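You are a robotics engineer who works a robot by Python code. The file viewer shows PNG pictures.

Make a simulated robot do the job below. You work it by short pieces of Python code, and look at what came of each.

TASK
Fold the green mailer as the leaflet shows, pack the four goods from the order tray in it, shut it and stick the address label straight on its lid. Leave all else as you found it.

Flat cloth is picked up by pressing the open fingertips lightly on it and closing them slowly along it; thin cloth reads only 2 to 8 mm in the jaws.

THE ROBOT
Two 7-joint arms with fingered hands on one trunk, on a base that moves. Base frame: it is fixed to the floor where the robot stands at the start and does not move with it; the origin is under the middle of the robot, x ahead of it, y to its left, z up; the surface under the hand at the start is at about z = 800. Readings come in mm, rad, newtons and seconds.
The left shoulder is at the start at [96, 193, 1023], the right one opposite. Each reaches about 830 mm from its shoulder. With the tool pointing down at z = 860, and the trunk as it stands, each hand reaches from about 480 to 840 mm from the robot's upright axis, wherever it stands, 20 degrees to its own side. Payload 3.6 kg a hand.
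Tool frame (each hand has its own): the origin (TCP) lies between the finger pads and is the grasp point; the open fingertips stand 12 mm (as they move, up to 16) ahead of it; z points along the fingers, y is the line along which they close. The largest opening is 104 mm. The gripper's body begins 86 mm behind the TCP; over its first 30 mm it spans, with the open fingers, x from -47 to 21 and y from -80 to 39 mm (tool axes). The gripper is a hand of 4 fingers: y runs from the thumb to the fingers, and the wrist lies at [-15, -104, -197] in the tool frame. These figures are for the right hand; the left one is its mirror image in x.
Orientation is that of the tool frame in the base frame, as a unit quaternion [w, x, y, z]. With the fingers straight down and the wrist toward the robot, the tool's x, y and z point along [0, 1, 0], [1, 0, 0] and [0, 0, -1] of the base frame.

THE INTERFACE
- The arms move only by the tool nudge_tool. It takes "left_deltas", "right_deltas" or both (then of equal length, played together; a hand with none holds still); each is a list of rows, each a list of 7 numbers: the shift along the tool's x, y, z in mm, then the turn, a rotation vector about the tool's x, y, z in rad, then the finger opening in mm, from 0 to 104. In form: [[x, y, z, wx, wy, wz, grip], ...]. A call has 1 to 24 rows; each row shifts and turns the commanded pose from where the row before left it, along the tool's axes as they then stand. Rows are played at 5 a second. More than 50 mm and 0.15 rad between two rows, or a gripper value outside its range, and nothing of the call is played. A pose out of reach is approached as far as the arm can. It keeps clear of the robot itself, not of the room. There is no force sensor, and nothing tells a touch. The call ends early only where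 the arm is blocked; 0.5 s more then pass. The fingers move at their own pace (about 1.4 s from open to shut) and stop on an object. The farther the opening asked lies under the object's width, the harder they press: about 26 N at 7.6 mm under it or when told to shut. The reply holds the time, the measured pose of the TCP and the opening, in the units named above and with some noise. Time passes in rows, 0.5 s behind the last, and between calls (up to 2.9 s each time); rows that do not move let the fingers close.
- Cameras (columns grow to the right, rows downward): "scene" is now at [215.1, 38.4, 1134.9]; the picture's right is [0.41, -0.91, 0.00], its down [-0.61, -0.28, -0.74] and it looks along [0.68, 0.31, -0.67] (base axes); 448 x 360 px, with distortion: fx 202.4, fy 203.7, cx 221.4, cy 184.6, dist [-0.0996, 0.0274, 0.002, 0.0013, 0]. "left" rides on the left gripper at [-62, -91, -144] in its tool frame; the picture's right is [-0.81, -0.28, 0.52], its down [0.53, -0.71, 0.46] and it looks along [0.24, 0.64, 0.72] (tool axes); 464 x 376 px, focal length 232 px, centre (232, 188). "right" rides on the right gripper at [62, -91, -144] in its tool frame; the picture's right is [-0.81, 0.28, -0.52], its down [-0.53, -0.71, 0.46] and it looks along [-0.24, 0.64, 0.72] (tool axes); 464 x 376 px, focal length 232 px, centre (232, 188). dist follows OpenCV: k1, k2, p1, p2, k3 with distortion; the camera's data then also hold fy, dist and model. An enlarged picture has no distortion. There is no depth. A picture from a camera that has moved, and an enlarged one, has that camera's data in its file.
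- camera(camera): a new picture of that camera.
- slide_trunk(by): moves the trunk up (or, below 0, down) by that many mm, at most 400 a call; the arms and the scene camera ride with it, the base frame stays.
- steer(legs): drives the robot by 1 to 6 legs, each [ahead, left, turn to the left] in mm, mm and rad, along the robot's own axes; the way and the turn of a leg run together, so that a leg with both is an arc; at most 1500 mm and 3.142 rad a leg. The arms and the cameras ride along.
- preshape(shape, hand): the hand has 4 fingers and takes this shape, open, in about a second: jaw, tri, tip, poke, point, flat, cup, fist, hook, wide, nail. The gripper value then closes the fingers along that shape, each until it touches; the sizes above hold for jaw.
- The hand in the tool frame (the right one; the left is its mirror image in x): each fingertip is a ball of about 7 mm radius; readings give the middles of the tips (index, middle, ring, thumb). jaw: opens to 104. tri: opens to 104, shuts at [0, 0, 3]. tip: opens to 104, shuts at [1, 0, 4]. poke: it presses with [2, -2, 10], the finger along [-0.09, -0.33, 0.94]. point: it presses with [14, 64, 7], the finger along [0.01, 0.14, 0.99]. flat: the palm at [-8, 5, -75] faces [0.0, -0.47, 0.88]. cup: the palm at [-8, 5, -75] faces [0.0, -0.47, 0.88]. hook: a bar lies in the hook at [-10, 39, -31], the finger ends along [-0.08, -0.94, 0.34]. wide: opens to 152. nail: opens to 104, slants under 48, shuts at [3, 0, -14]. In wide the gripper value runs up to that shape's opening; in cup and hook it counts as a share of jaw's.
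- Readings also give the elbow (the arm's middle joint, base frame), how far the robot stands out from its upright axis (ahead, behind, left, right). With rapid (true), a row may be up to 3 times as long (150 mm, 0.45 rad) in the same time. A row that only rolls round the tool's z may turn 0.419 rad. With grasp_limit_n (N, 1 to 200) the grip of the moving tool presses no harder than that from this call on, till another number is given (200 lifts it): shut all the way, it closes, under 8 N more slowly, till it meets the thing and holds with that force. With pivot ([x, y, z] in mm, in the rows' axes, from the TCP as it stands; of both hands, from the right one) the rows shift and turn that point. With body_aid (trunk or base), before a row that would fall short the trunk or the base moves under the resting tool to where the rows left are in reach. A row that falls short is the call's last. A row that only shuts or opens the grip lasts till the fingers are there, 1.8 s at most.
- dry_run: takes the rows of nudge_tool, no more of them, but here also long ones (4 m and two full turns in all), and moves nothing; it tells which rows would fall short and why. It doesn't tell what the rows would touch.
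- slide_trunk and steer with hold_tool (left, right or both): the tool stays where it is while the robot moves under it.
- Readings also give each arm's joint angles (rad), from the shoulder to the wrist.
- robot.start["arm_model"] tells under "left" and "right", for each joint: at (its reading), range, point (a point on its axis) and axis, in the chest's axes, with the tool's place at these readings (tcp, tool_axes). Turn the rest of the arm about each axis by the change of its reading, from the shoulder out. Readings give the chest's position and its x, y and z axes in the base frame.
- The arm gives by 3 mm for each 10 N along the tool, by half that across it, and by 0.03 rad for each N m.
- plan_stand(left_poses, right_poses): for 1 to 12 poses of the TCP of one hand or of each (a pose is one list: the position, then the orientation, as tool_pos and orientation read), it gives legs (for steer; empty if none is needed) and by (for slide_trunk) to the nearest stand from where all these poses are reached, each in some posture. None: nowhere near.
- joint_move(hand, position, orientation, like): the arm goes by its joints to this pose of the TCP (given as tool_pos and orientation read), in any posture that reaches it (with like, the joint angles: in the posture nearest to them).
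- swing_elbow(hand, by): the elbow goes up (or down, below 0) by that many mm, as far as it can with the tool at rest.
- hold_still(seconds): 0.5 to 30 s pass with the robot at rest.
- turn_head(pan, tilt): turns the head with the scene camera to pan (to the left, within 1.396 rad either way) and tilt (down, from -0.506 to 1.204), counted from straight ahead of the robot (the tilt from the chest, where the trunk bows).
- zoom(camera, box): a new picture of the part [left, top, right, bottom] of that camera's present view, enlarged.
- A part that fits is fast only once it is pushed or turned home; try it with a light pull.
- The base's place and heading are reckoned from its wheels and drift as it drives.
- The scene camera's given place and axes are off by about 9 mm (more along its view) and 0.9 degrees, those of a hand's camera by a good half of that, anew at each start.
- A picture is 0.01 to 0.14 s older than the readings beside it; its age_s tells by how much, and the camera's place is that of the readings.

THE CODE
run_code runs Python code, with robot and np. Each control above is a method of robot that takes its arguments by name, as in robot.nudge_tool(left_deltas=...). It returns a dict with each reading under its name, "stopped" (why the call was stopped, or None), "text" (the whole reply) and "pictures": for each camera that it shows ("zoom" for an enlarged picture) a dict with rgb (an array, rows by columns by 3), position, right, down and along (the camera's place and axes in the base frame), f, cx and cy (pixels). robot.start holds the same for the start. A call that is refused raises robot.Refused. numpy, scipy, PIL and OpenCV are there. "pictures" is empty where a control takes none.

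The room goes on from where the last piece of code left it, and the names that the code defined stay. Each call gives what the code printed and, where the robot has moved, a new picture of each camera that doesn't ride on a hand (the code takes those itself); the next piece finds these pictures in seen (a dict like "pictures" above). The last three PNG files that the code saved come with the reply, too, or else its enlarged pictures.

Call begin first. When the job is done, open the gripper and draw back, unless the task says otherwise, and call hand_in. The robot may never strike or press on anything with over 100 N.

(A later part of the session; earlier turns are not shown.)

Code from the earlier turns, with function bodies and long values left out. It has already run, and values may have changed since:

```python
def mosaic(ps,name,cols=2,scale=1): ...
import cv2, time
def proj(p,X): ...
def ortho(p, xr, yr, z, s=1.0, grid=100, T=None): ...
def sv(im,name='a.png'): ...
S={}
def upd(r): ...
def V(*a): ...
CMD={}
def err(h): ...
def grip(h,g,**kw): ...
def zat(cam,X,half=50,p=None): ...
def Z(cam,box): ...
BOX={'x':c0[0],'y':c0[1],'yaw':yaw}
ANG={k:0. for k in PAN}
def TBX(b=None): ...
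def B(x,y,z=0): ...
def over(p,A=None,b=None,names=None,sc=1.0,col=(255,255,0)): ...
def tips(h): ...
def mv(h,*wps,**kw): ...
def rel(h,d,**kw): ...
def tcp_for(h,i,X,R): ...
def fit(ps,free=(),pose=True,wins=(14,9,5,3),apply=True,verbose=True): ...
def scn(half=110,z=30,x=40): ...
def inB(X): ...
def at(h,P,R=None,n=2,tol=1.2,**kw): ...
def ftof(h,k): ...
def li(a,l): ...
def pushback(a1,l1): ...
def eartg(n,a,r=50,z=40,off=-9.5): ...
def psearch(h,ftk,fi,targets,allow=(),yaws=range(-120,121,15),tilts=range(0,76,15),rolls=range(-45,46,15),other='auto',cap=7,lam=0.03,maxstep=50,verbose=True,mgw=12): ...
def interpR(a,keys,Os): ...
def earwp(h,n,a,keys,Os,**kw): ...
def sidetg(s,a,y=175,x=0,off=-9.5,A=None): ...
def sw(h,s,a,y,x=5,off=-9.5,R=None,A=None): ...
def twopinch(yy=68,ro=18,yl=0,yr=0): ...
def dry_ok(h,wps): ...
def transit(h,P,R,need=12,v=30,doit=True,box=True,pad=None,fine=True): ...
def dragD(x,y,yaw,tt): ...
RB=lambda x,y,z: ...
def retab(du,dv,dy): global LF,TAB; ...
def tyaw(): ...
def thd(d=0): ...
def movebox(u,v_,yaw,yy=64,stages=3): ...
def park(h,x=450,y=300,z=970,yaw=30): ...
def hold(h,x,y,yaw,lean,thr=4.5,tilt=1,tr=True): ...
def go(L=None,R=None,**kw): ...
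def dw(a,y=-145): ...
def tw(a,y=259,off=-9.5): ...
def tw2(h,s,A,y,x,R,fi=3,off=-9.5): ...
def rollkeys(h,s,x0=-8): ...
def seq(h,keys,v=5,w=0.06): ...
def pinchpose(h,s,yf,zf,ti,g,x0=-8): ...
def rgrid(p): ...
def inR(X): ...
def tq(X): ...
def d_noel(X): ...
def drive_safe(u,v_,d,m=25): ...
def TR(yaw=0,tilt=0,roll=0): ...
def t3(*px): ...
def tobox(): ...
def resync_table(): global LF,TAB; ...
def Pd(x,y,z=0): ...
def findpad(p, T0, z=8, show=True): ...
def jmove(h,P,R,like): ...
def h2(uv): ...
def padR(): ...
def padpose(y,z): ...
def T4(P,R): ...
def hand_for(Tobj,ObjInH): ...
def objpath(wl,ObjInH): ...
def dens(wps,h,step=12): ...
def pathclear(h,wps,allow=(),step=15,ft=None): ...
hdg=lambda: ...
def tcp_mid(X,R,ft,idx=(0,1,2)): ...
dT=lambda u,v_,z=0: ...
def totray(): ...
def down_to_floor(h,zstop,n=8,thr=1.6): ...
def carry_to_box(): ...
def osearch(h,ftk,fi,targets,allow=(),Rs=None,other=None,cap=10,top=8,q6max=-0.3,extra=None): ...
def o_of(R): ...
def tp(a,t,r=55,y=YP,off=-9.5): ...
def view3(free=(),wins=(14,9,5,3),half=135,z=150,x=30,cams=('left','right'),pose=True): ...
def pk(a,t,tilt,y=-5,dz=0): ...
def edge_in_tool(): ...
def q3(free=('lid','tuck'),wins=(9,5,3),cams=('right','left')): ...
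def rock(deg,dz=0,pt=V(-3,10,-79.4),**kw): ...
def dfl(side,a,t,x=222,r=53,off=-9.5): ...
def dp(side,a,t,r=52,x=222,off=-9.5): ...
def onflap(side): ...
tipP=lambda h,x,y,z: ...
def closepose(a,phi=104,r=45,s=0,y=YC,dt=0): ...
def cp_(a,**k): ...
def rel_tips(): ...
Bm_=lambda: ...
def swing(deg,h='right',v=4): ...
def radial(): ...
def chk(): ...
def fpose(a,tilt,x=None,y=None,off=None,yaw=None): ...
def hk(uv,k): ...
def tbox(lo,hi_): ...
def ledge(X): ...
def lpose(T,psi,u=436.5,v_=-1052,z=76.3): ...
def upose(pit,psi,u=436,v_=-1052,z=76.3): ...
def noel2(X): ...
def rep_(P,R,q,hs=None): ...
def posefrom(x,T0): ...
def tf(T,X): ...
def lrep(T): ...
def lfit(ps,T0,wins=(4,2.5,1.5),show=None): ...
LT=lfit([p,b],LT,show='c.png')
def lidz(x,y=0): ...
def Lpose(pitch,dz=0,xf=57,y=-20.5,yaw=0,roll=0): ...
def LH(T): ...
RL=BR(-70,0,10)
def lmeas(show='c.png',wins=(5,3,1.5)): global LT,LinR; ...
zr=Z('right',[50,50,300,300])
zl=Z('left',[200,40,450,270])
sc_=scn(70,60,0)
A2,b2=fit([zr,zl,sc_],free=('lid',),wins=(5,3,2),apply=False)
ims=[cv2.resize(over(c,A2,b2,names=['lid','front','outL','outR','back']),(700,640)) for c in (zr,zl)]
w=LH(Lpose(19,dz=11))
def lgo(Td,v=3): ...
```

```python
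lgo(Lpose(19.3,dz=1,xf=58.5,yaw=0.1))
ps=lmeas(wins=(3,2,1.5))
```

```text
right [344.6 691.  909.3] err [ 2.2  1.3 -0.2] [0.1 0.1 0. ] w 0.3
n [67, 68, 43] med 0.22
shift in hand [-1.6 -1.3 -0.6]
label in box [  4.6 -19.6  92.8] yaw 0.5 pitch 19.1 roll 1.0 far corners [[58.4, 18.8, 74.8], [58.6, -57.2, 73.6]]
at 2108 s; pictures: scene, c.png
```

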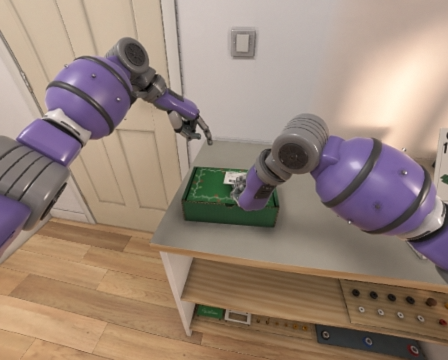

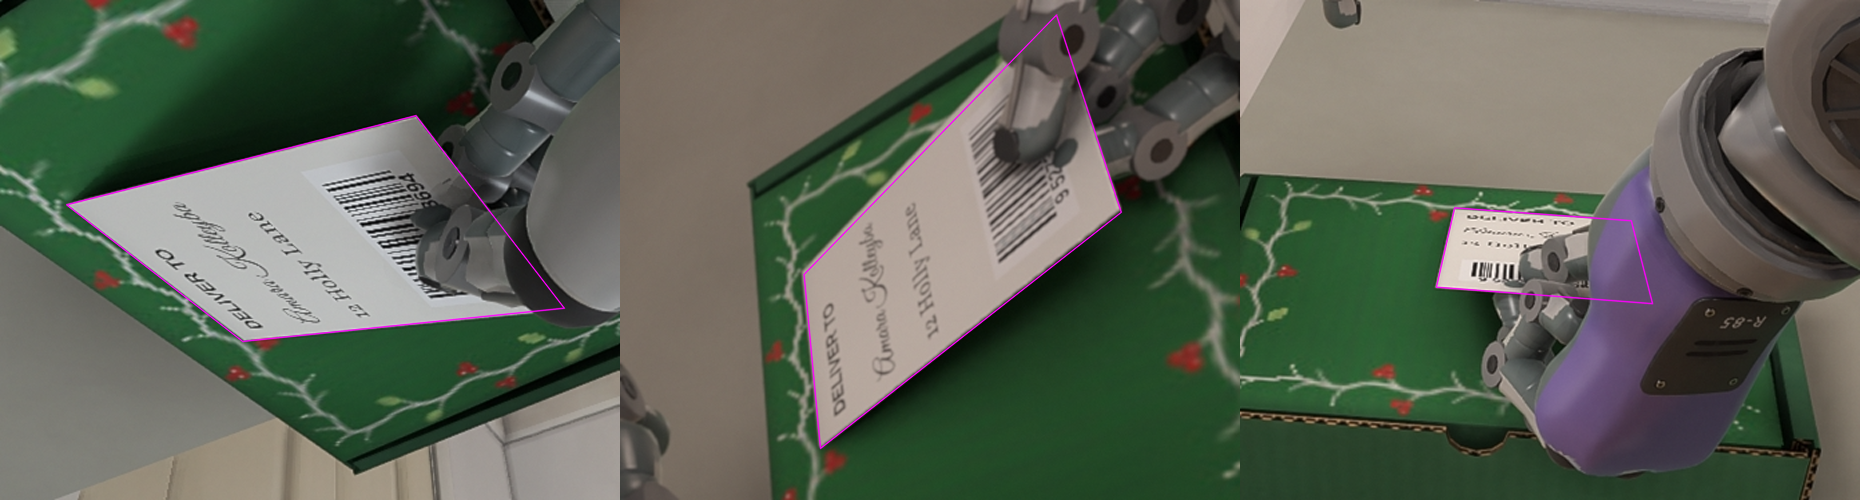

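```python
rel('right',(0,0,-2),v=2); robot.hold_still(seconds=0.5)
ps=lmeas(wins=(3,2,1.5))
Xh=B(53,-20,110)
w=(tcp_for('left',0,Xh,RL),RL)
w0=(tcp_for('left',0,B(55,-10,150),RL),RL)
pathclear('left',[w0,w],step=20)
print(inB(tips('left')[0]))
```

```text
right [343.9 690.4 908.1] err [1.5 0.7 0.6] [ 0.3 -0.  -0.1] w 0.3
n [68, 75, 43] med 0.27
shift in hand [-0.  -1.2  0.5]
label in box [  4.7 -19.7  92.7] yaw 0.2 pitch 18.1 roll -0.0 far corners [[58.7, 18.5, 75.0], [59.0, -57.5, 75.0]]
['t0-lid 81', 't0-lid 77', 't0-lid 73', 't0-lid 68', 't0-lid 55', 't0-lid 42', 't0-lid 28']
[ 1.92  0.29 -0.85  0.91  1.3  -1.33 -0.83]
[ 50.201  63.12  167.921]
at 2109 s; pictures: scene, c.png
```

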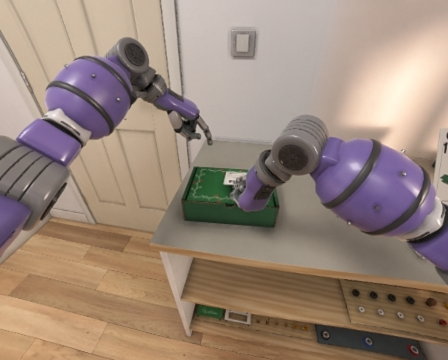

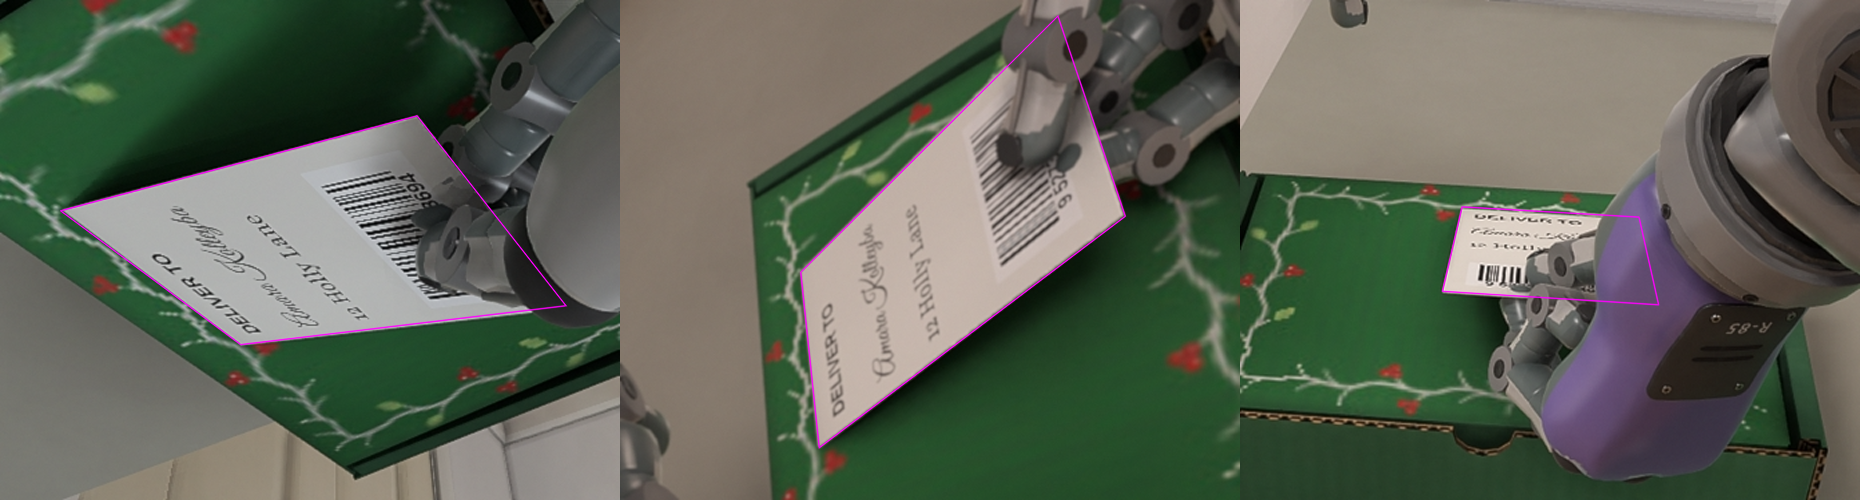

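```python
mv('left',w0,w,v=15,quiet=True)
at('left',tcp_for('left',0,B(53,-19.5,94),RL),RL,v=6)
print(inB(tips('left')[0]))
zr=Z('right',[95,160,285,314]); zl=zat('left',B(40,-20,85),70); zs=zat('scene',B(40,-20,85),35)
ims=[]
for c in (zr,zl,zs):
    im=np.ascontiguousarray(c['rgb']).astype(np.uint8).copy(); uv=proj(c,tips('left')[0]); r=7*c['f']/np.linalg.norm(tips('left')[0]-c['position'])
    cv2.circle(im,(int(uv[0]),int(uv[1])),int(r),(255,0,255),1); ims.append(cv2.resize(im,(620,500)))
sv(np.hstack(ims),'a.png')
```

```text
left at [391.1 788.1 897.8] [-0.2  0.1 -0.3] [ 0.2 -0.2  0.1]
[ 52.969 -19.258  93.594]
at 2113 s; pictures: scene, a.png
```

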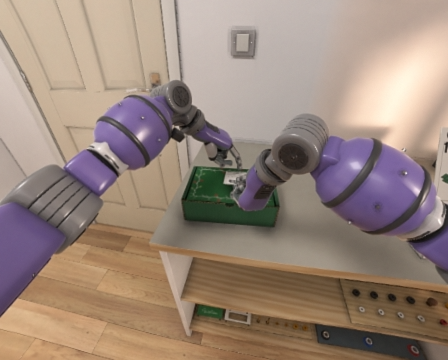

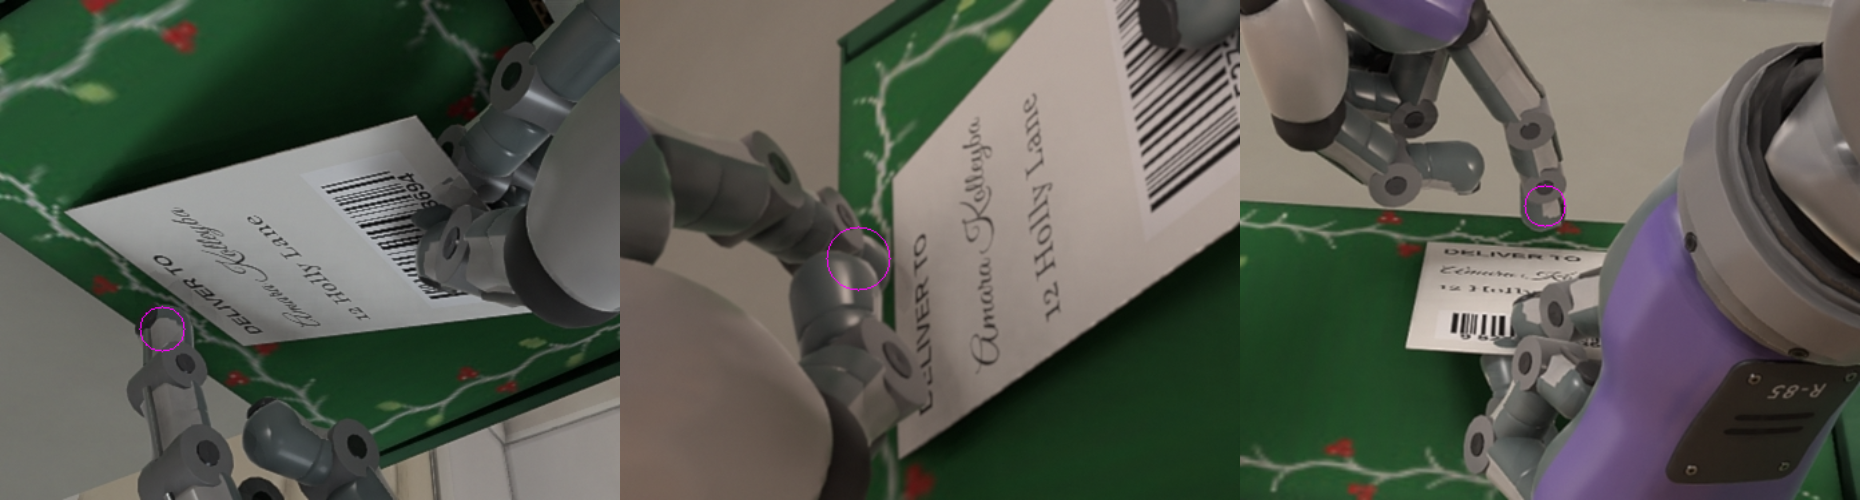

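```python
rel('left',(0,0,-5),v=3,quiet=True)
for i in range(5):
    print(inB(tips('left')[0]).round(1),err('left')[0].round(1),np.round(S['left_fingertips'][0],1))
    rel('left',(0,0,-1.5),quiet=True)
robot.hold_still(seconds=0.5)
print(inB(tips('left')[0]).round(1),err('left')[0].round(1),np.round(S['left_fingertips'][0],1))
ps=lmeas(wins=(3,2,1.5))
```

```text
[ 52.7 -19.3  88.8] [-0.4 -0.1 -0.1] [-14.   63.4   0.2]
[ 53.6 -19.5  85.1] [ 0.5  0.2 -2.3] [-14.   63.4   0.2]
[ 53.8 -20.5  85.7] [ 1.1 -0.6 -0.2] [-14.   63.4   0.2]
[ 53.1 -19.4  83.4] [-0.  0. -1.] [-14.   63.4   0.2]
[ 53.1 -18.5  82.2] [-0.4  0.8 -0.8] [-14.   63.4   0.2]
[ 54.7 -18.9  83.7] [0.2 0.1 0.2] [-12.3  63.4  -1.4]
n [61, 51, 39] med 0.16
shift in hand [-0.4  0.2  0.3]
label in box [  4.5 -19.2  92.2] yaw 0.7 pitch 18.1 roll -0.2 far corners [[58.2, 19.4, 74.3], [59.2, -56.6, 74.6]]
at 2117 s; pictures: scene, c.png
```

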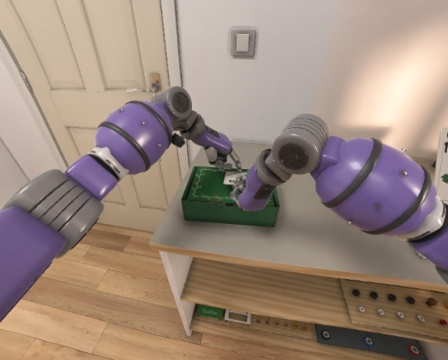

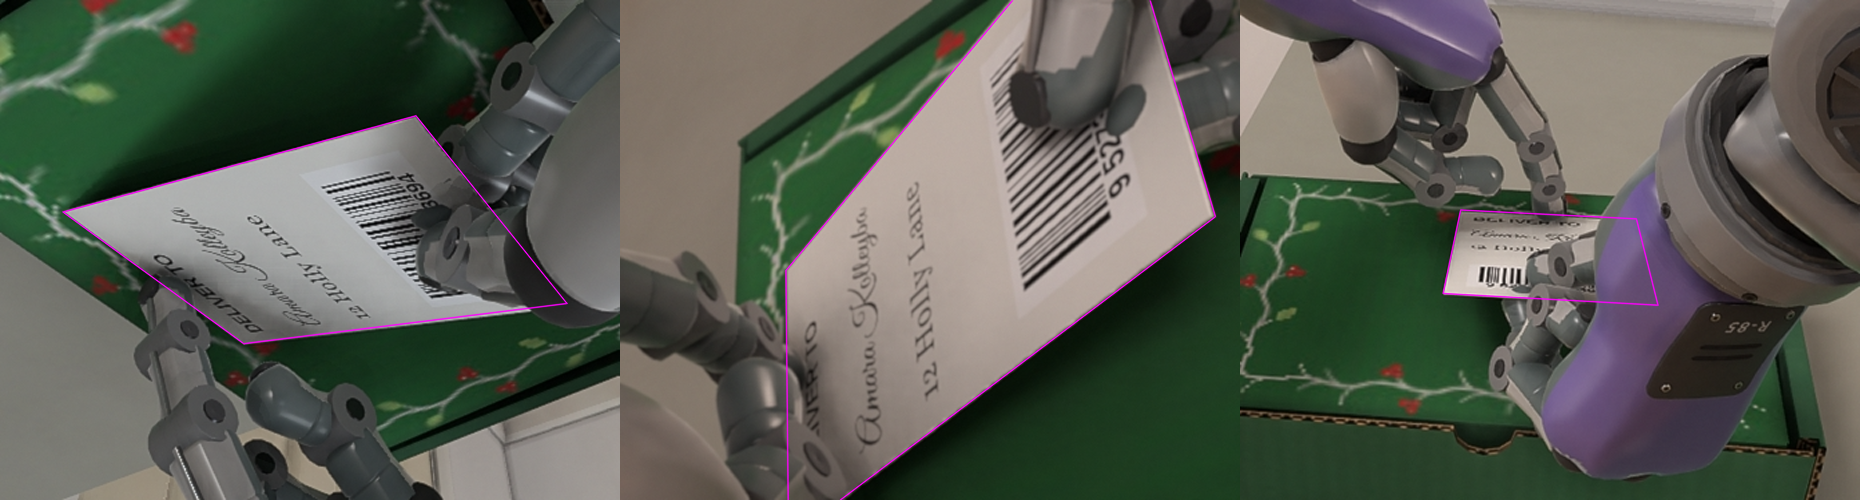

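```python
rel('left',(0,0,-2),v=2,quiet=True); robot.hold_still(seconds=0.5)
upd(robot.hold_still(seconds=0.5))
print(inB(tips('left')[0]).round(1),err('left')[0].round(1),np.round(S['left_fingertips'][0],1))
zr=zat('right',B(54,-19,78),35); zs=zat('scene',B(50,-20,80),22)
sv(np.hstack([cv2.resize(np.ascontiguousarray(c['rgb']).astype(np.uint8),(700,560)) for c in (zr,zs)]),'a.png')
ps=lmeas(wins=(3,2,1.5))
print((tips('right')-LT[:3,3])@LT[:3,:3]); print([inB(t).round(1) for t in tips('right')])
```

```text
[ 53.2 -19.   83.1] [0.6 0.4 1.7] [-14.4  62.8  -1.2]
n [60, 49, 39] med 0.23
shift in hand [ 0.2 -0.2  0.2]
label in box [  4.6 -19.3  92.3] yaw 0.5 pitch 18.3 roll -0.3 far corners [[58.3, 19.2, 74.2], [59.1, -56.8, 74.6]]
[[ -41.417   -7.531   -6.198]
 [ -49.934    8.881   -5.284]
 [-117.043   -9.875   11.   ]
 [ -45.643   -0.116    5.359]]
[array([-36.6, -27.3,  99.5]), array([-44.6, -10.9, 102.9]), array([-103. ,  -30.1,  139.5]), array([-37.1, -19.8, 111.7])]
at 2118 s; pictures: scene, a.png, c.png
```

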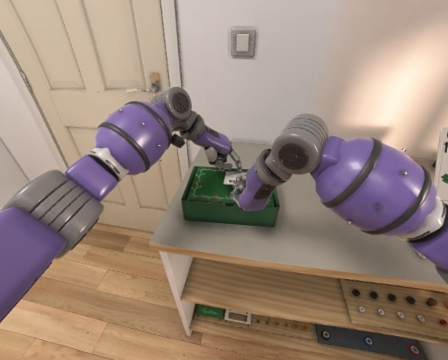

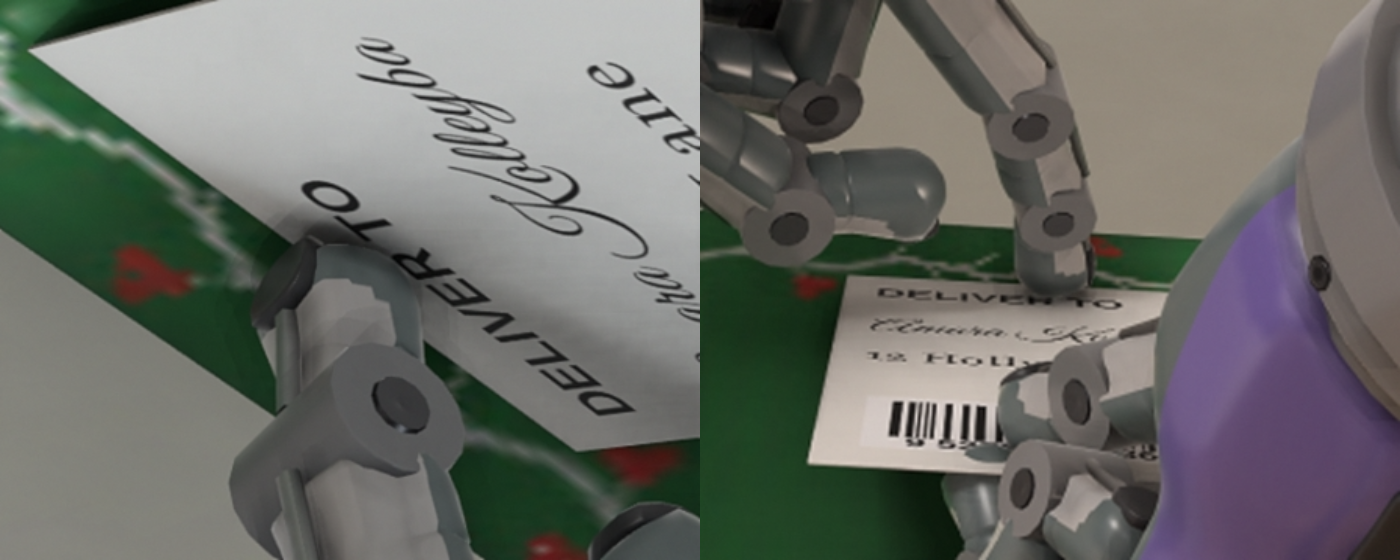

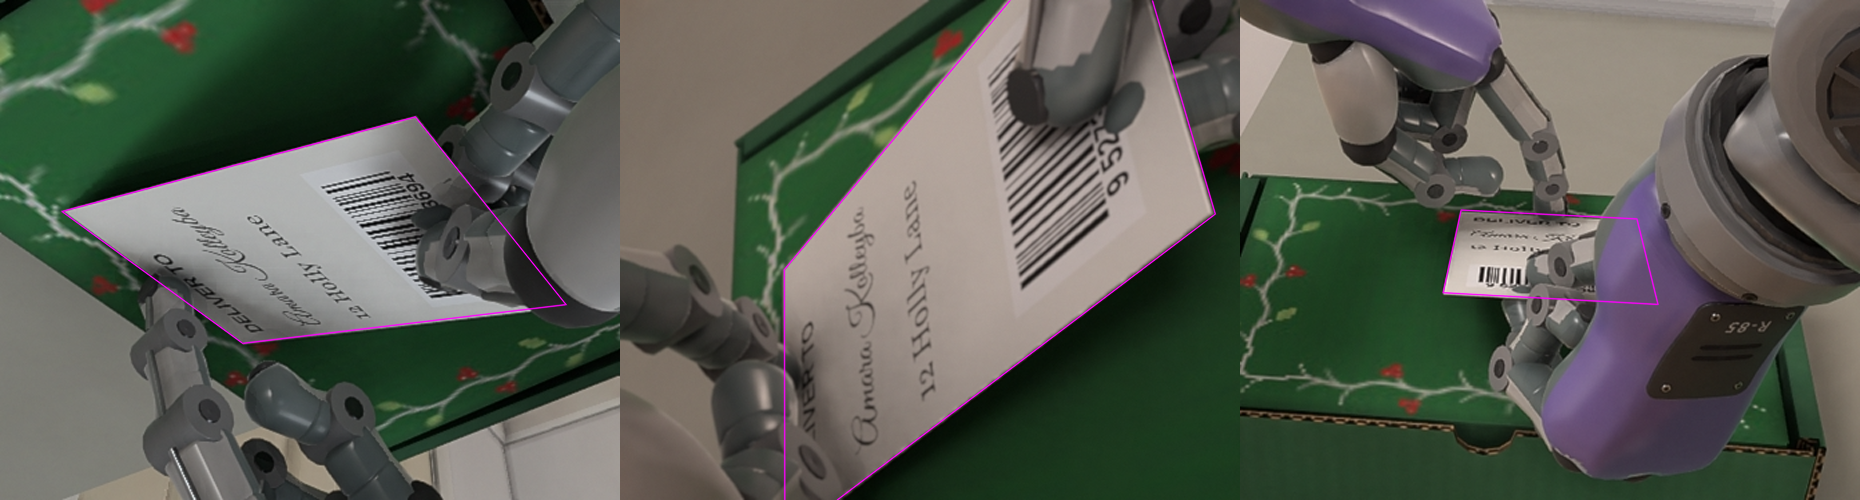

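```python
rel('left',(0,0,-1),v=2,quiet=True)
P0,R0=CMD['right']; bxv=TBX()[:3,0]
pathclear('right',[(P0-bxv*10+V(0,0,-2),R0),(P0-bxv*22+V(0,0,-7),R0),(P0-bxv*45+V(0,0,-7),R0)],step=6,ft=ftof('right','tri24'))
for g in (4,8,12,16):
    print(grip('right',g))
upd(robot.hold_still(seconds=0.6))
print([inB(t).round(1) for t in tips('right')])
print(inB(tips('left')[0]).round(1),err('left')[0].round(1))
def lm2(T0=None,wins=(5,3,1.5),cams=('right','left','scene')):
    global LT
    T0=LT if T0 is None else T0
    ps=[zat(c,T0[:3,3],{'right':100,'left':110,'scene':45}[c]) for c in cams]
    LT=lfit(ps,T0,wins=wins,show='c.png'); lrep(LT); return ps
ps=lm2(Lpose(14.5,dz=1,xf=58.7,y=-19.3))
```

```text
['f0-front -3', 'f0-front -5', 'f0-front -5', 'f0-front -9', 'f0-front -6', 't0-front -7', 't0-front -4', 't0-front -2', 't0-front 3']
[ 1.72  0.53 -1.09  1.96  1.03 -1.41 -2.26]
0.3
7.2
10.6
14.4
[array([-42.3, -26. ,  89.9]), array([-49.2, -12. ,  92.5]), array([-95.8, -25.8, 139. ]), array([-33.4, -19.8, 120. ])]
[ 53.  -17.6  81.8] [-0.8  1.   3. ]
n [59, 58, 37] med 0.15
label in box [  3.1 -19.1  87. ] yaw 0.5 pitch 13.0 roll -0.6 far corners [[58.2, 19.4, 73.8], [59.1, -56.6, 74.6]]
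at 2123 s; pictures: scene, c.png
```

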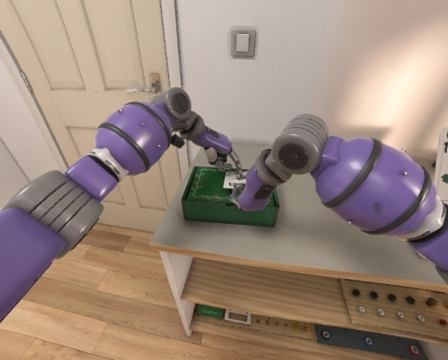

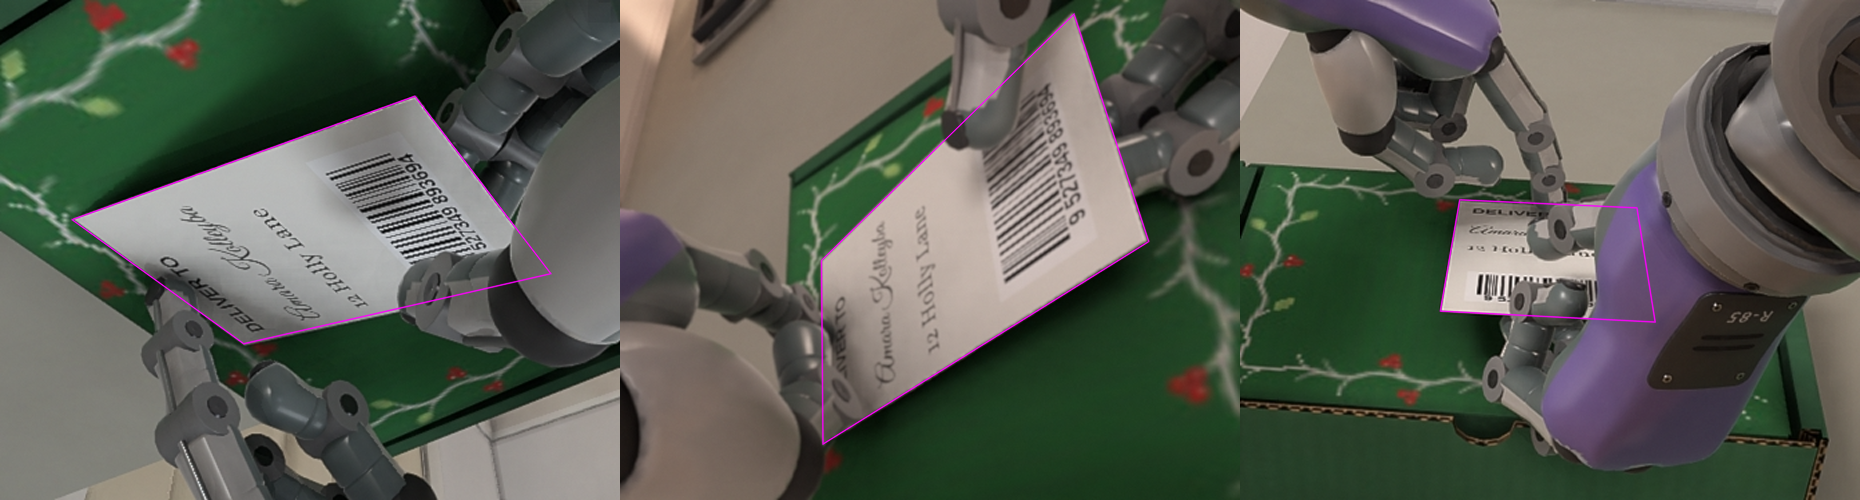

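```python
P0,R0=CMD['right']
wps=[(P0-bxv*6+V(0,0,2),R0),(P0-bxv*14+V(0,0,2),R0),(P0-bxv*30+V(0,0,1),R0)]
pathclear('right',wps,step=4)
mv('right',*wps[:2],v=2)
ps=lm2(wins=(6,3,1.5)); print(inB(tips('left')[0]).round(1),err('left')[0].round(1)); print([inB(t).round(1) for t in tips('right')])
```

```text
['f0-front 0', 'f0-front 2', 'f0-front 1', 'f0-front 1', 'f0-front 1', 'f0-front 1', 'f0-front 0', 'f0-front 1', 'f0-front 2', 't0-front 4']
[ 1.76  0.52 -1.1   1.89  1.06 -1.39 -2.3 ]
right [330.7 683.6 909.6] err [0.9 0.2 0.1] [ 0.3  0.  -0.2] w 14.4
n [64, 57, 37] med 0.23
label in box [  2.4 -18.7  85.1] yaw 0.5 pitch 10.8 roll -0.2 far corners [[58.0, 19.8, 74.2], [58.7, -56.2, 74.5]]
[ 52.6 -17.1  81.5] [-0.7  1.   3.2]
[array([-57.6, -25.9,  89.4]), array([-63.8, -12.3,  94.3]), array([-110.3,  -25.8,  140.5]), array([-47.9, -19.8, 121.5])]
at 2125 s; pictures: scene, c.png
```

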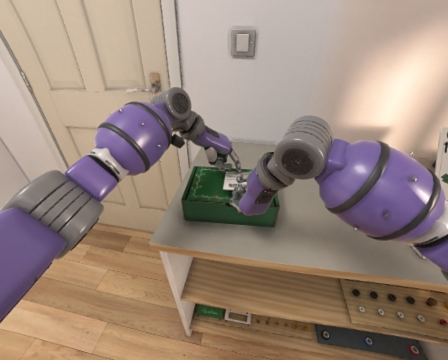

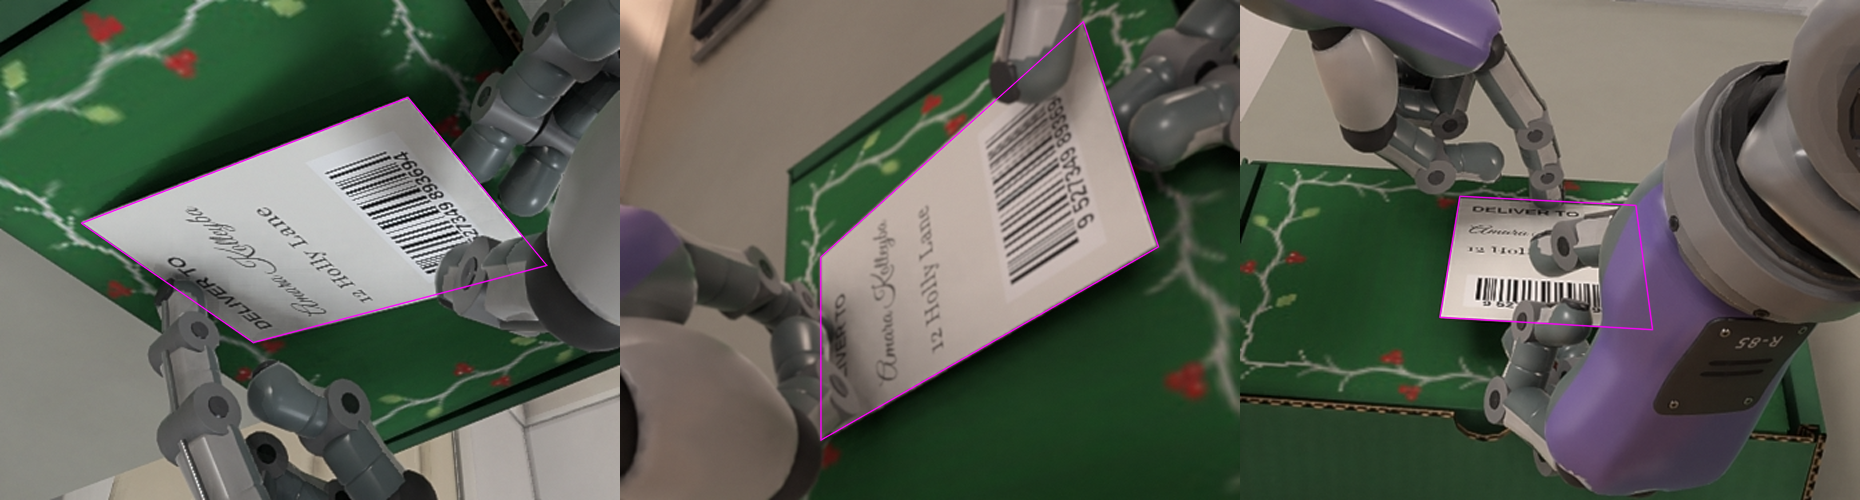

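```python
mv('right',(P0-bxv*24+V(0,0,2),R0),v=2,quiet=True)
mv('right',(P0-bxv*50+V(0,0,10),R0),v=5)
ps=lm2(Lpose(-2,dz=1.5,xf=58.5,y=-18.7),wins=(6,3,1.5)); print(inB(tips('left')[0]).round(1),err('left')[0].round(1))
```

```text
right [298.4 667.2 918.1] err [ 0.7 -0.1  0.6] [ 0.3  0.  -0.2] w 14.4
n [58, 65, 43] med 0.23
label in box [ -0.5 -17.9  72.5] yaw 0.7 pitch -2.5 roll 0.2 far corners [[56.0, 20.7, 75.2], [56.9, -55.2, 74.9]]
[ 54.  -19.8  81.3] [0.8 0.2 1. ]
at 2129 s; pictures: scene, c.png
```

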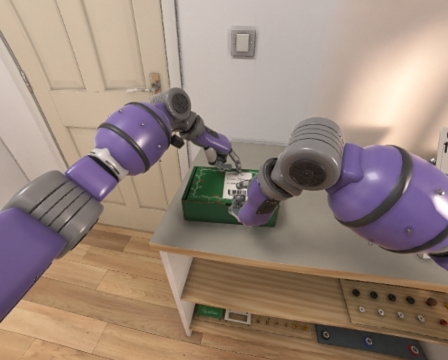

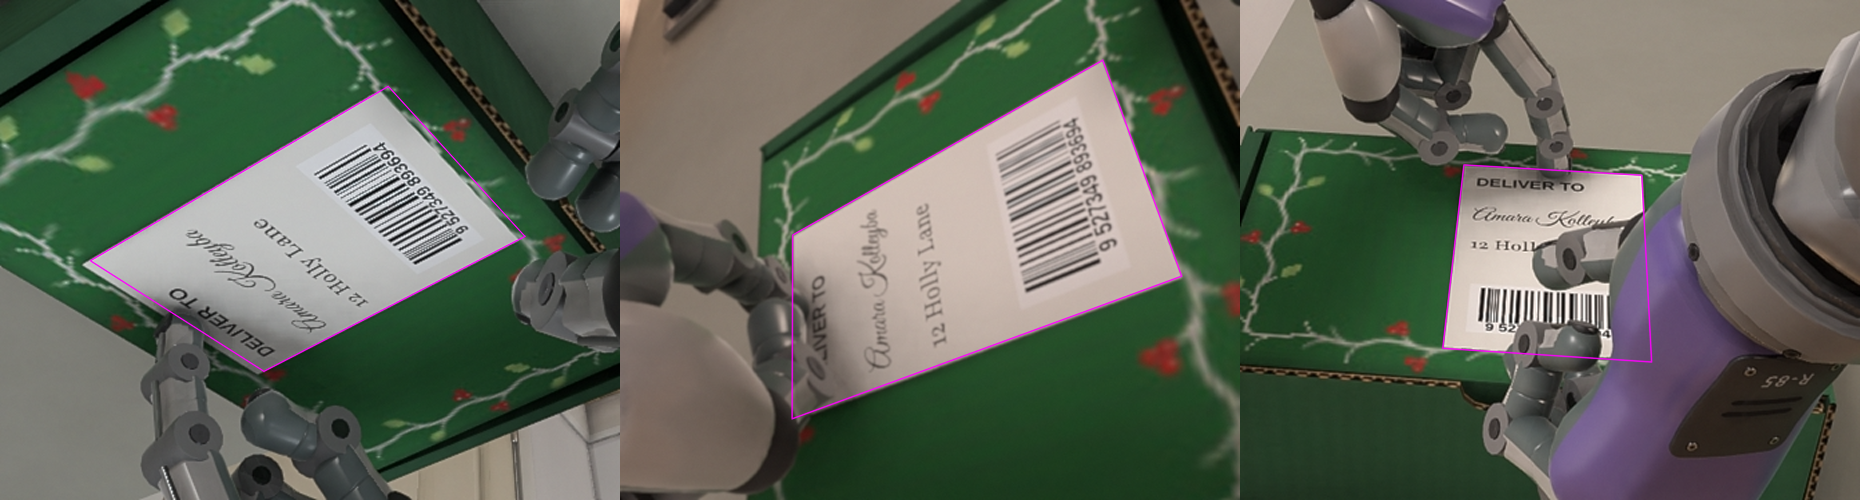

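```python
byv=TBX()[:3,1]
wps=[(P0-bxv*80+V(0,0,40)-byv*30,R0),(P0-bxv*120+V(0,0,130)-byv*110,R0)]
pathclear('right',wps,step=25); print(dry_ok('right',wps))
mv('right',*wps,v=20)
rel('left',(0,0,10),v=4,quiet=True); rel('left',(0,0,60),v=15)
s1=scn(60,70,0)
A2,b2=fit([s1],free=('lid',),wins=(6,3,2))
ps=lm2(cams=('left','scene'))
o=ortho(s1,(-100,100),(-140,140),72,s=3,grid=20,T=TBX())
print(type(o))
sv(o,'a.png')
```

```text
['t0-front 33', 't0-front 47', 't0-front 61', 't0-front 77', 't0-front 93', 't0-front 110', 't0-front 126', 't0-front 142', 't0-front 160']
[ 1.93  0.88 -0.83  2.24  1.52 -1.6  -2.24]
(True, 'every row is in reach')
right [ 285.   536.7 1038.5] err [ 0.6 -0.9  1. ] [ 0.3 -0.  -0.1] w 14.4
left [391.6 788.9 950.8] err [ 0.3  0.9 -1.8] [ 0.1 -0.2  0.2] w 0.1
{'x': 372.2, 'y': 727.8, 'yaw': 26.7, 'lid': 91.9} n 269 med 0.79
n [87, 83] med 0.2
label in box [  1.5 -17.9  73.1] yaw 0.9 pitch -2.7 roll -0.9 far corners [[57.8, 21.0, 75.1], [59.0, -55.0, 76.3]]
<class 'numpy.ndarray'>
at 2133 s; pictures: scene, c.png, a.png
```

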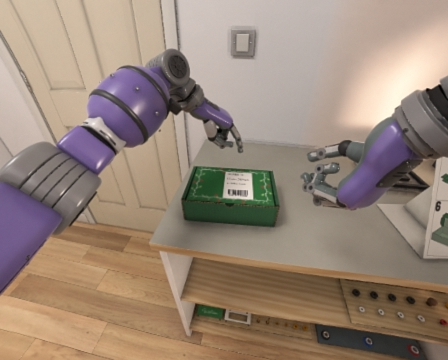

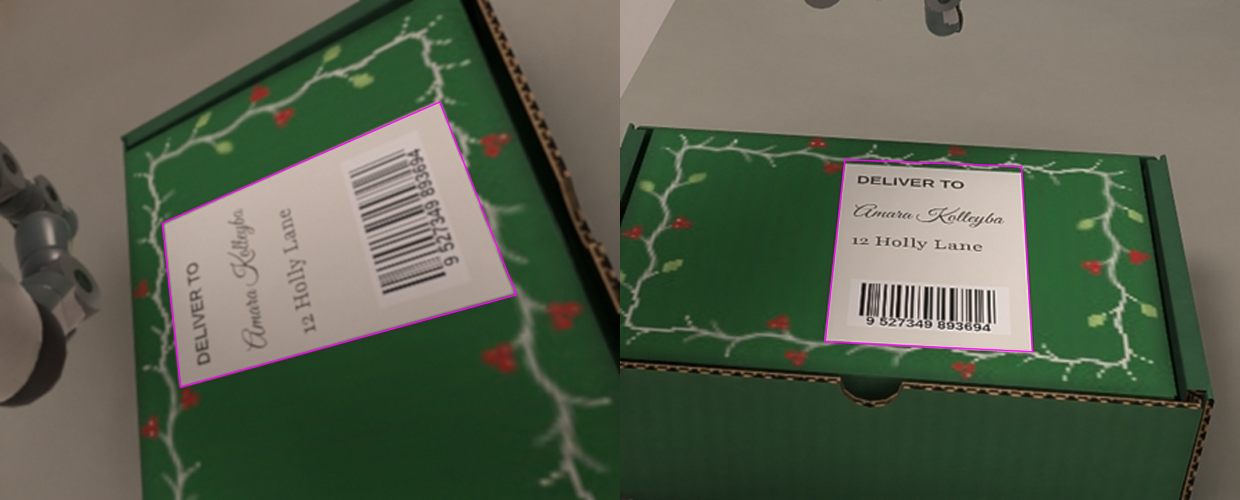

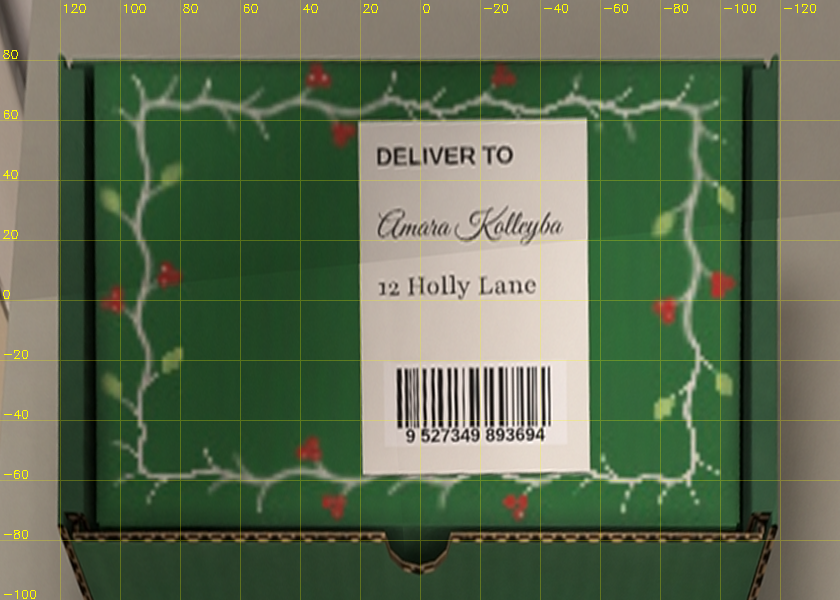

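```python
def topz(x): return 72.6+x*np.tan(np.radians(2.4))
def press(x,y,deep=5.5,hold=1.2):
    zc=topz(x)+7.3
    ft=np.array([-14.0,63.4,0.2])
    Pz=lambda z: B(x,y,z)-RL@ft
    mv('left',(Pz(zc+14),RL),v=15,quiet=True); mv('left',(Pz(zc+3),RL),v=5,quiet=True)
    log=[]
    for d in np.arange(1.0,deep+0.1,1.5):
        mv('left',(Pz(zc-d),RL),v=2,quiet=True); t=inB(tips('left')[0]); log.append((round(t[2]-zc,1),round(err('left')[0][2],1)))
        if err('left')[0][2]>4.5: break
    upd(robot.hold_still(seconds=hold)); t=inB(tips('left')[0])
    print((x,y),[tuple(map(float,l)) for l in log],'tip',t.round(1),'err',err('left')[0].round(1),np.round(S['left_fingertips'][0],1))
    z=zat('scene',B(x,y,70),45)
    mv('left',(Pz(zc+14),RL),v=5,quiet=True)
    return z
w=(B(1,-18,100)-RL@V(-14,63.4,0.2),RL); pathclear('left',[w],step=20)
z=press(1,-18); sv(z['rgb'],'a.png')
ps=lm2(cams=('left','scene'))
```

```text
['t0-lid 56', 't0-lid 44', 't0-lid 32', 't0-lid 21']
[ 1.76  0.42 -0.79  1.31  1.24 -1.39 -0.63]
(1, -18) [(-0.4, 0.3), (-1.6, -0.5), (-1.0, 2.3), (-0.7, 3.5)] tip [  2.6 -17.8  79.2] err [0.9 0.4 3.5] [-13.6  63.3  -0.1]
n [55, 65] med 0.19
label in box [  1.7 -17.9  72.6] yaw 0.8 pitch -2.3 roll -1.2 far corners [[58.2, 20.8, 74.1], [59.2, -55.2, 75.6]]
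at 2140 s; pictures: scene, a.png, c.png
```

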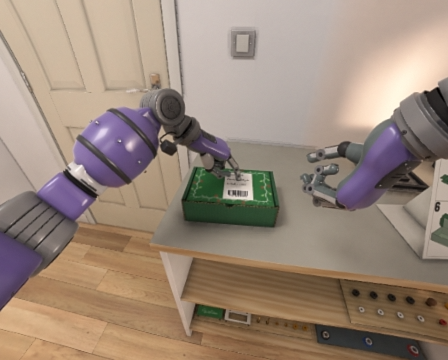

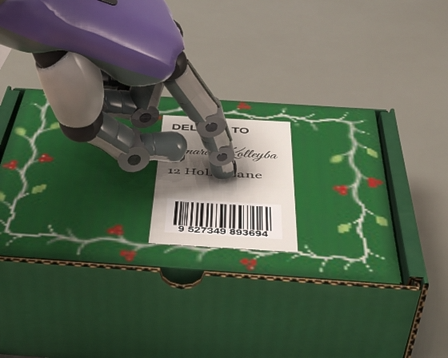

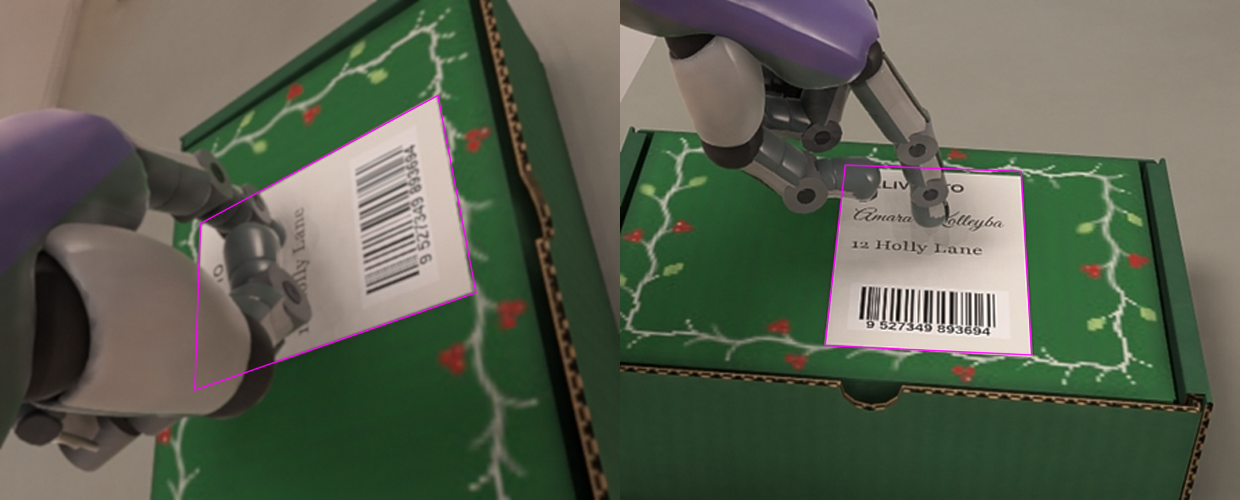

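```python
zs=[]
for x,y in [(44,6),(44,-42),(1,-44),(-42,-43),(-42,-18),(-42,6),(1,8),(30,-18)]:
    zs.append(press(x,y,deep=5.5,hold=1.0))
mosaic(zs,'a.png',cols=4)
rel('left',(0,0,60),v=15)
s1=scn(60,70,0)
A2,b2=fit([s1],free=('lid',),wins=(6,3,2))
ps=lm2(cams=('left','scene'))
```

```text
(44, 6) [(-1.3, -0.7), (-1.5, 0.4), (-1.5, 1.6), (-1.6, 2.6)] tip [43.3  6.  79.9] err [ 0.  -0.6  2.6] [-14.4  62.7   0. ]
(44, -42) [(-2.9, -1.9), (-3.2, -0.7), (-1.8, 1.6), (-2.2, 2.7)] tip [ 45.6 -41.5  78.4] err [0.6 1.4 1.3] [-14.   63.9   0.2]
(1, -44) [(-1.7, -0.5), (-3.2, -1.0), (-2.5, 0.1), (-1.7, 3.2)] tip [  1.3 -43.7  78.5] err [-0.1  0.1  3.2] [-13.8  63.2   0.5]
(-42, -43) [(-0.8, 0.2), (-0.9, 1.2), (-2.0, 1.4), (-0.3, 2.8)] tip [-41.9 -43.5  77.1] err [0.4 0.4 2.8] [-14.5  63.8  -0.5]
(-42, -18) [(-1.6, -1.3), (-1.7, -0.2), (-1.0, 1.4), (-1.6, 2.4)] tip [-39.9 -17.4  76.1] err [1.2 1.  2.4] [-13.8  63.3   0.5]
(-42, 6) [(-1.2, -0.8), (-1.2, 0.6), (-0.8, 1.7), (-0.6, 3.3)] tip [-40.4   6.5  77.5] err [ 0.9 -0.3  3.1] [-12.9  62.5  -0.1]
(1, 8) [(-0.8, -0.1), (-2.3, -0.6), (-2.7, 0.5), (-2.8, 1.2)] tip [ 0.3  9.2 77.6] err [-0.5  0.   1.5] [-13.8  62.4  -0.2]
(30, -18) [(-1.6, -1.3), (-1.6, -0.1), (-1.4, 1.2), (-2.5, 0.9)] tip [ 29.9 -17.1  78.3] err [-0.2  0.8  1.2] [-14.1  63.2  -0.3]
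left [369.7 776.1 958.8] err [-0.6 -2.5 -0.4] [ 0.2 -0.3  0.2] w 96.2
{'x': 372.4, 'y': 727.4, 'yaw': 26.7, 'lid': 91.9} n 261 med 0.64
n [88, 86] med 0.19
label in box [ -0.2 -17.7  73.1] yaw 0.7 pitch -1.6 roll -0.8 far corners [[56.4, 20.9, 74.2], [57.2, -55.0, 75.3]]
at 2193 s; pictures: scene, a.png, c.png
```

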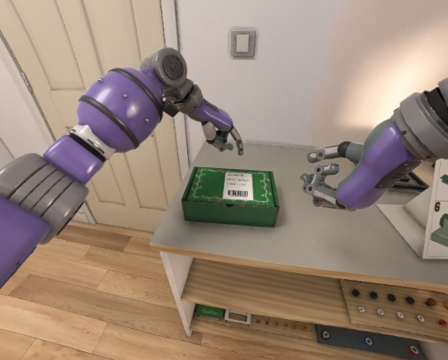

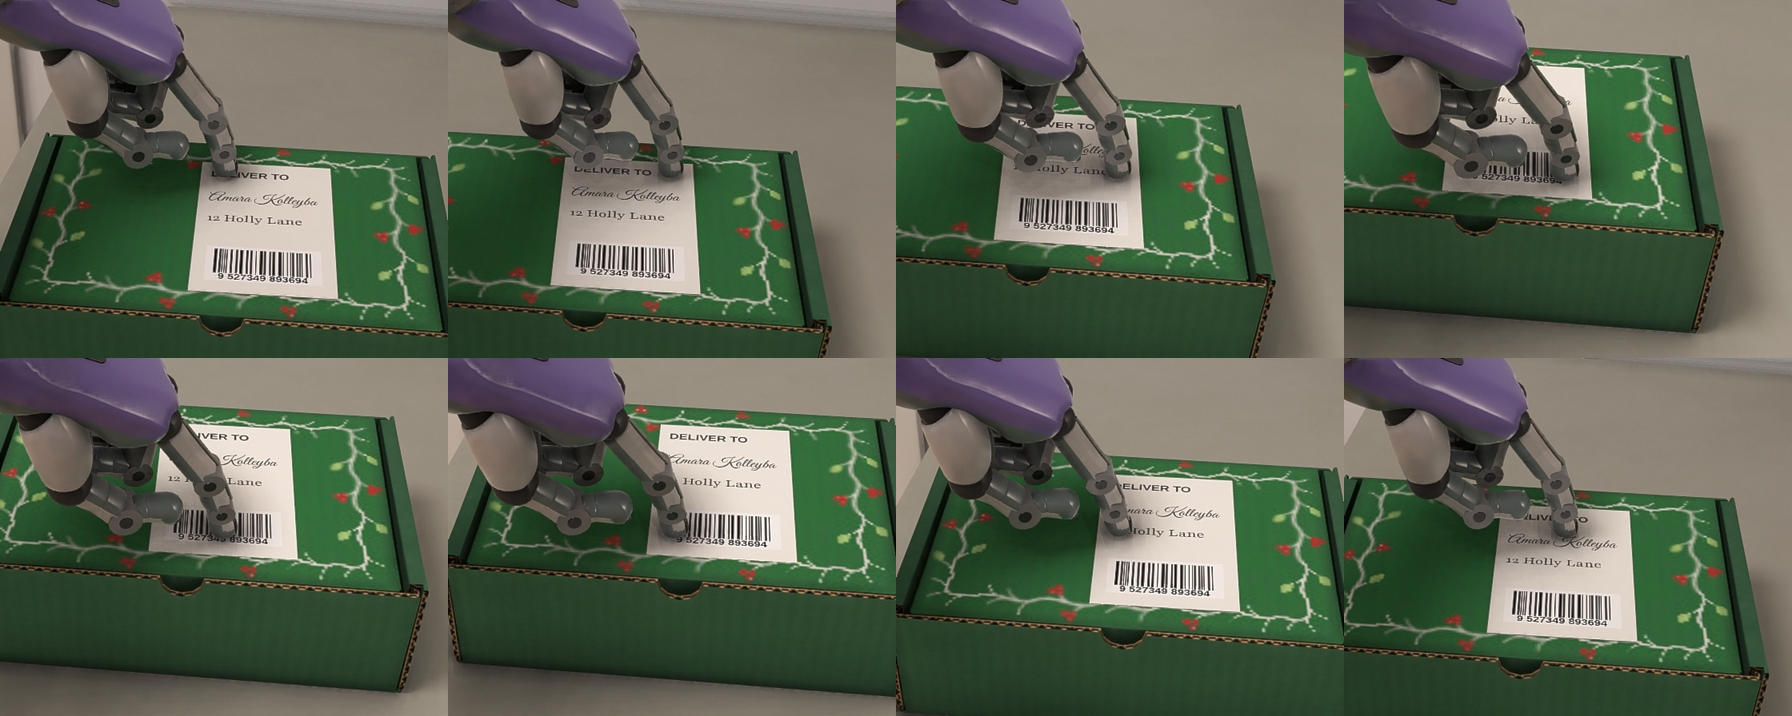

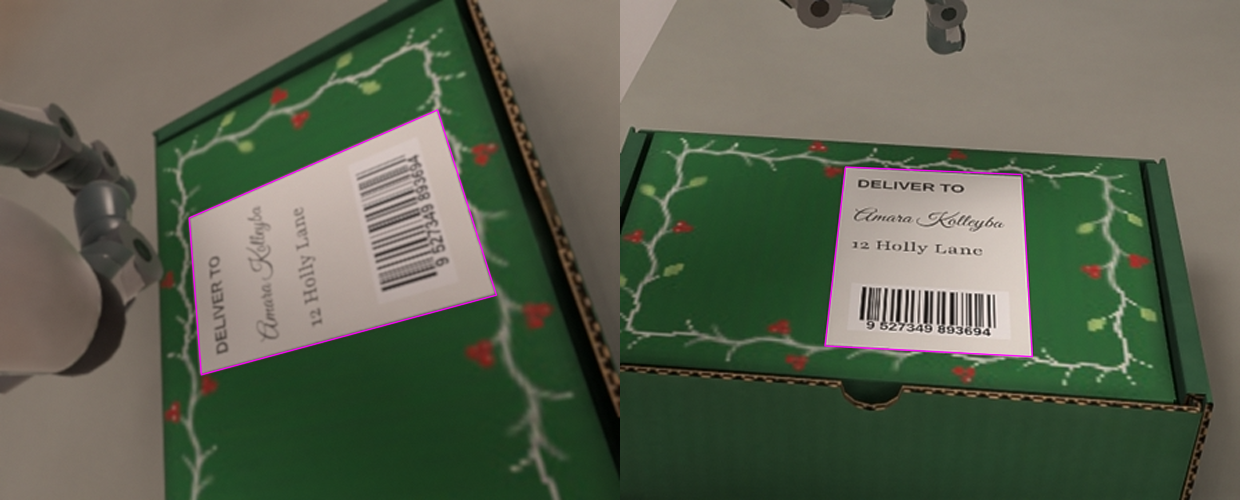

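```python
def lidshot():
    c=scn(60,70,0); return ortho(c,(-90,90),(-130,130),72,s=4,grid=1000,T=TBX())
def shift(a,b,box):
    x0,x1,y0,y1=box; r=slice(int((90-x1)*4),int((90-x0)*4)); c=slice(int((130-y1)*4),int((130-y0)*4))
    A=cv2.cvtColor(np.ascontiguousarray(a[r,c]).astype(np.uint8),cv2.COLOR_RGB2GRAY).astype(np.float32); Bm=cv2.cvtColor(np.ascontiguousarray(b[r,c]).astype(np.uint8),cv2.COLOR_RGB2GRAY).astype(np.float32)
    W=np.eye(2,3,dtype=np.float32); cc,W=cv2.findTransformECC(cv2.GaussianBlur(A,(0,0),3),cv2.GaussianBlur(Bm,(0,0),3),W,cv2.MOTION_TRANSLATION)
    return np.round([-W[1,2]/4,-W[0,2]/4,cc],2)
o0=lidshot()
ft=V(-14,63.4,0.2); zc=topz(0)+7.3
mv('left',(B(0,-15,zc+10)-RL@ft,RL),v=12,quiet=True)
mv('left',(B(0,-15,zc+1)-RL@ft,RL),v=4,quiet=True)
mv('left',(B(0,-15,zc-3.8)-RL@ft,RL),v=2,quiet=True)
print(inB(tips('left')[0]).round(1),err('left')[0].round(1))
mv('left',(B(0,-21,zc-3.8)-RL@ft,RL),v=1,quiet=True)
print(inB(tips('left')[0]).round(1),err('left')[0].round(1))
rel('left',(0,0,10),v=4,quiet=True); rel('left',(0,0,70),v=15)
o1=lidshot()
print('label',shift(o0,o1,(-52,52,-52,16)),'holly L',shift(o0,o1,(-68,72,40,104)),'holly R',shift(o0,o1,(-68,72,-104,-65)))
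sv(np.hstack([o0,o1]),'a.png')
```

```text
[  1.  -15.   79.1] [1.9 0.1 1.1]
[  2.  -19.6  77.8] [1.1 0.3 0. ]
left [344.3 762.1 958.7] err [-0.7 -0.  -1.5] [ 0.2 -0.2  0.2] w 0.0
label [0.03 0.02 0.97] holly L [0.02 0.03 0.99] holly R [0.07 0.02 0.99]
at 2200 s; pictures: scene
```

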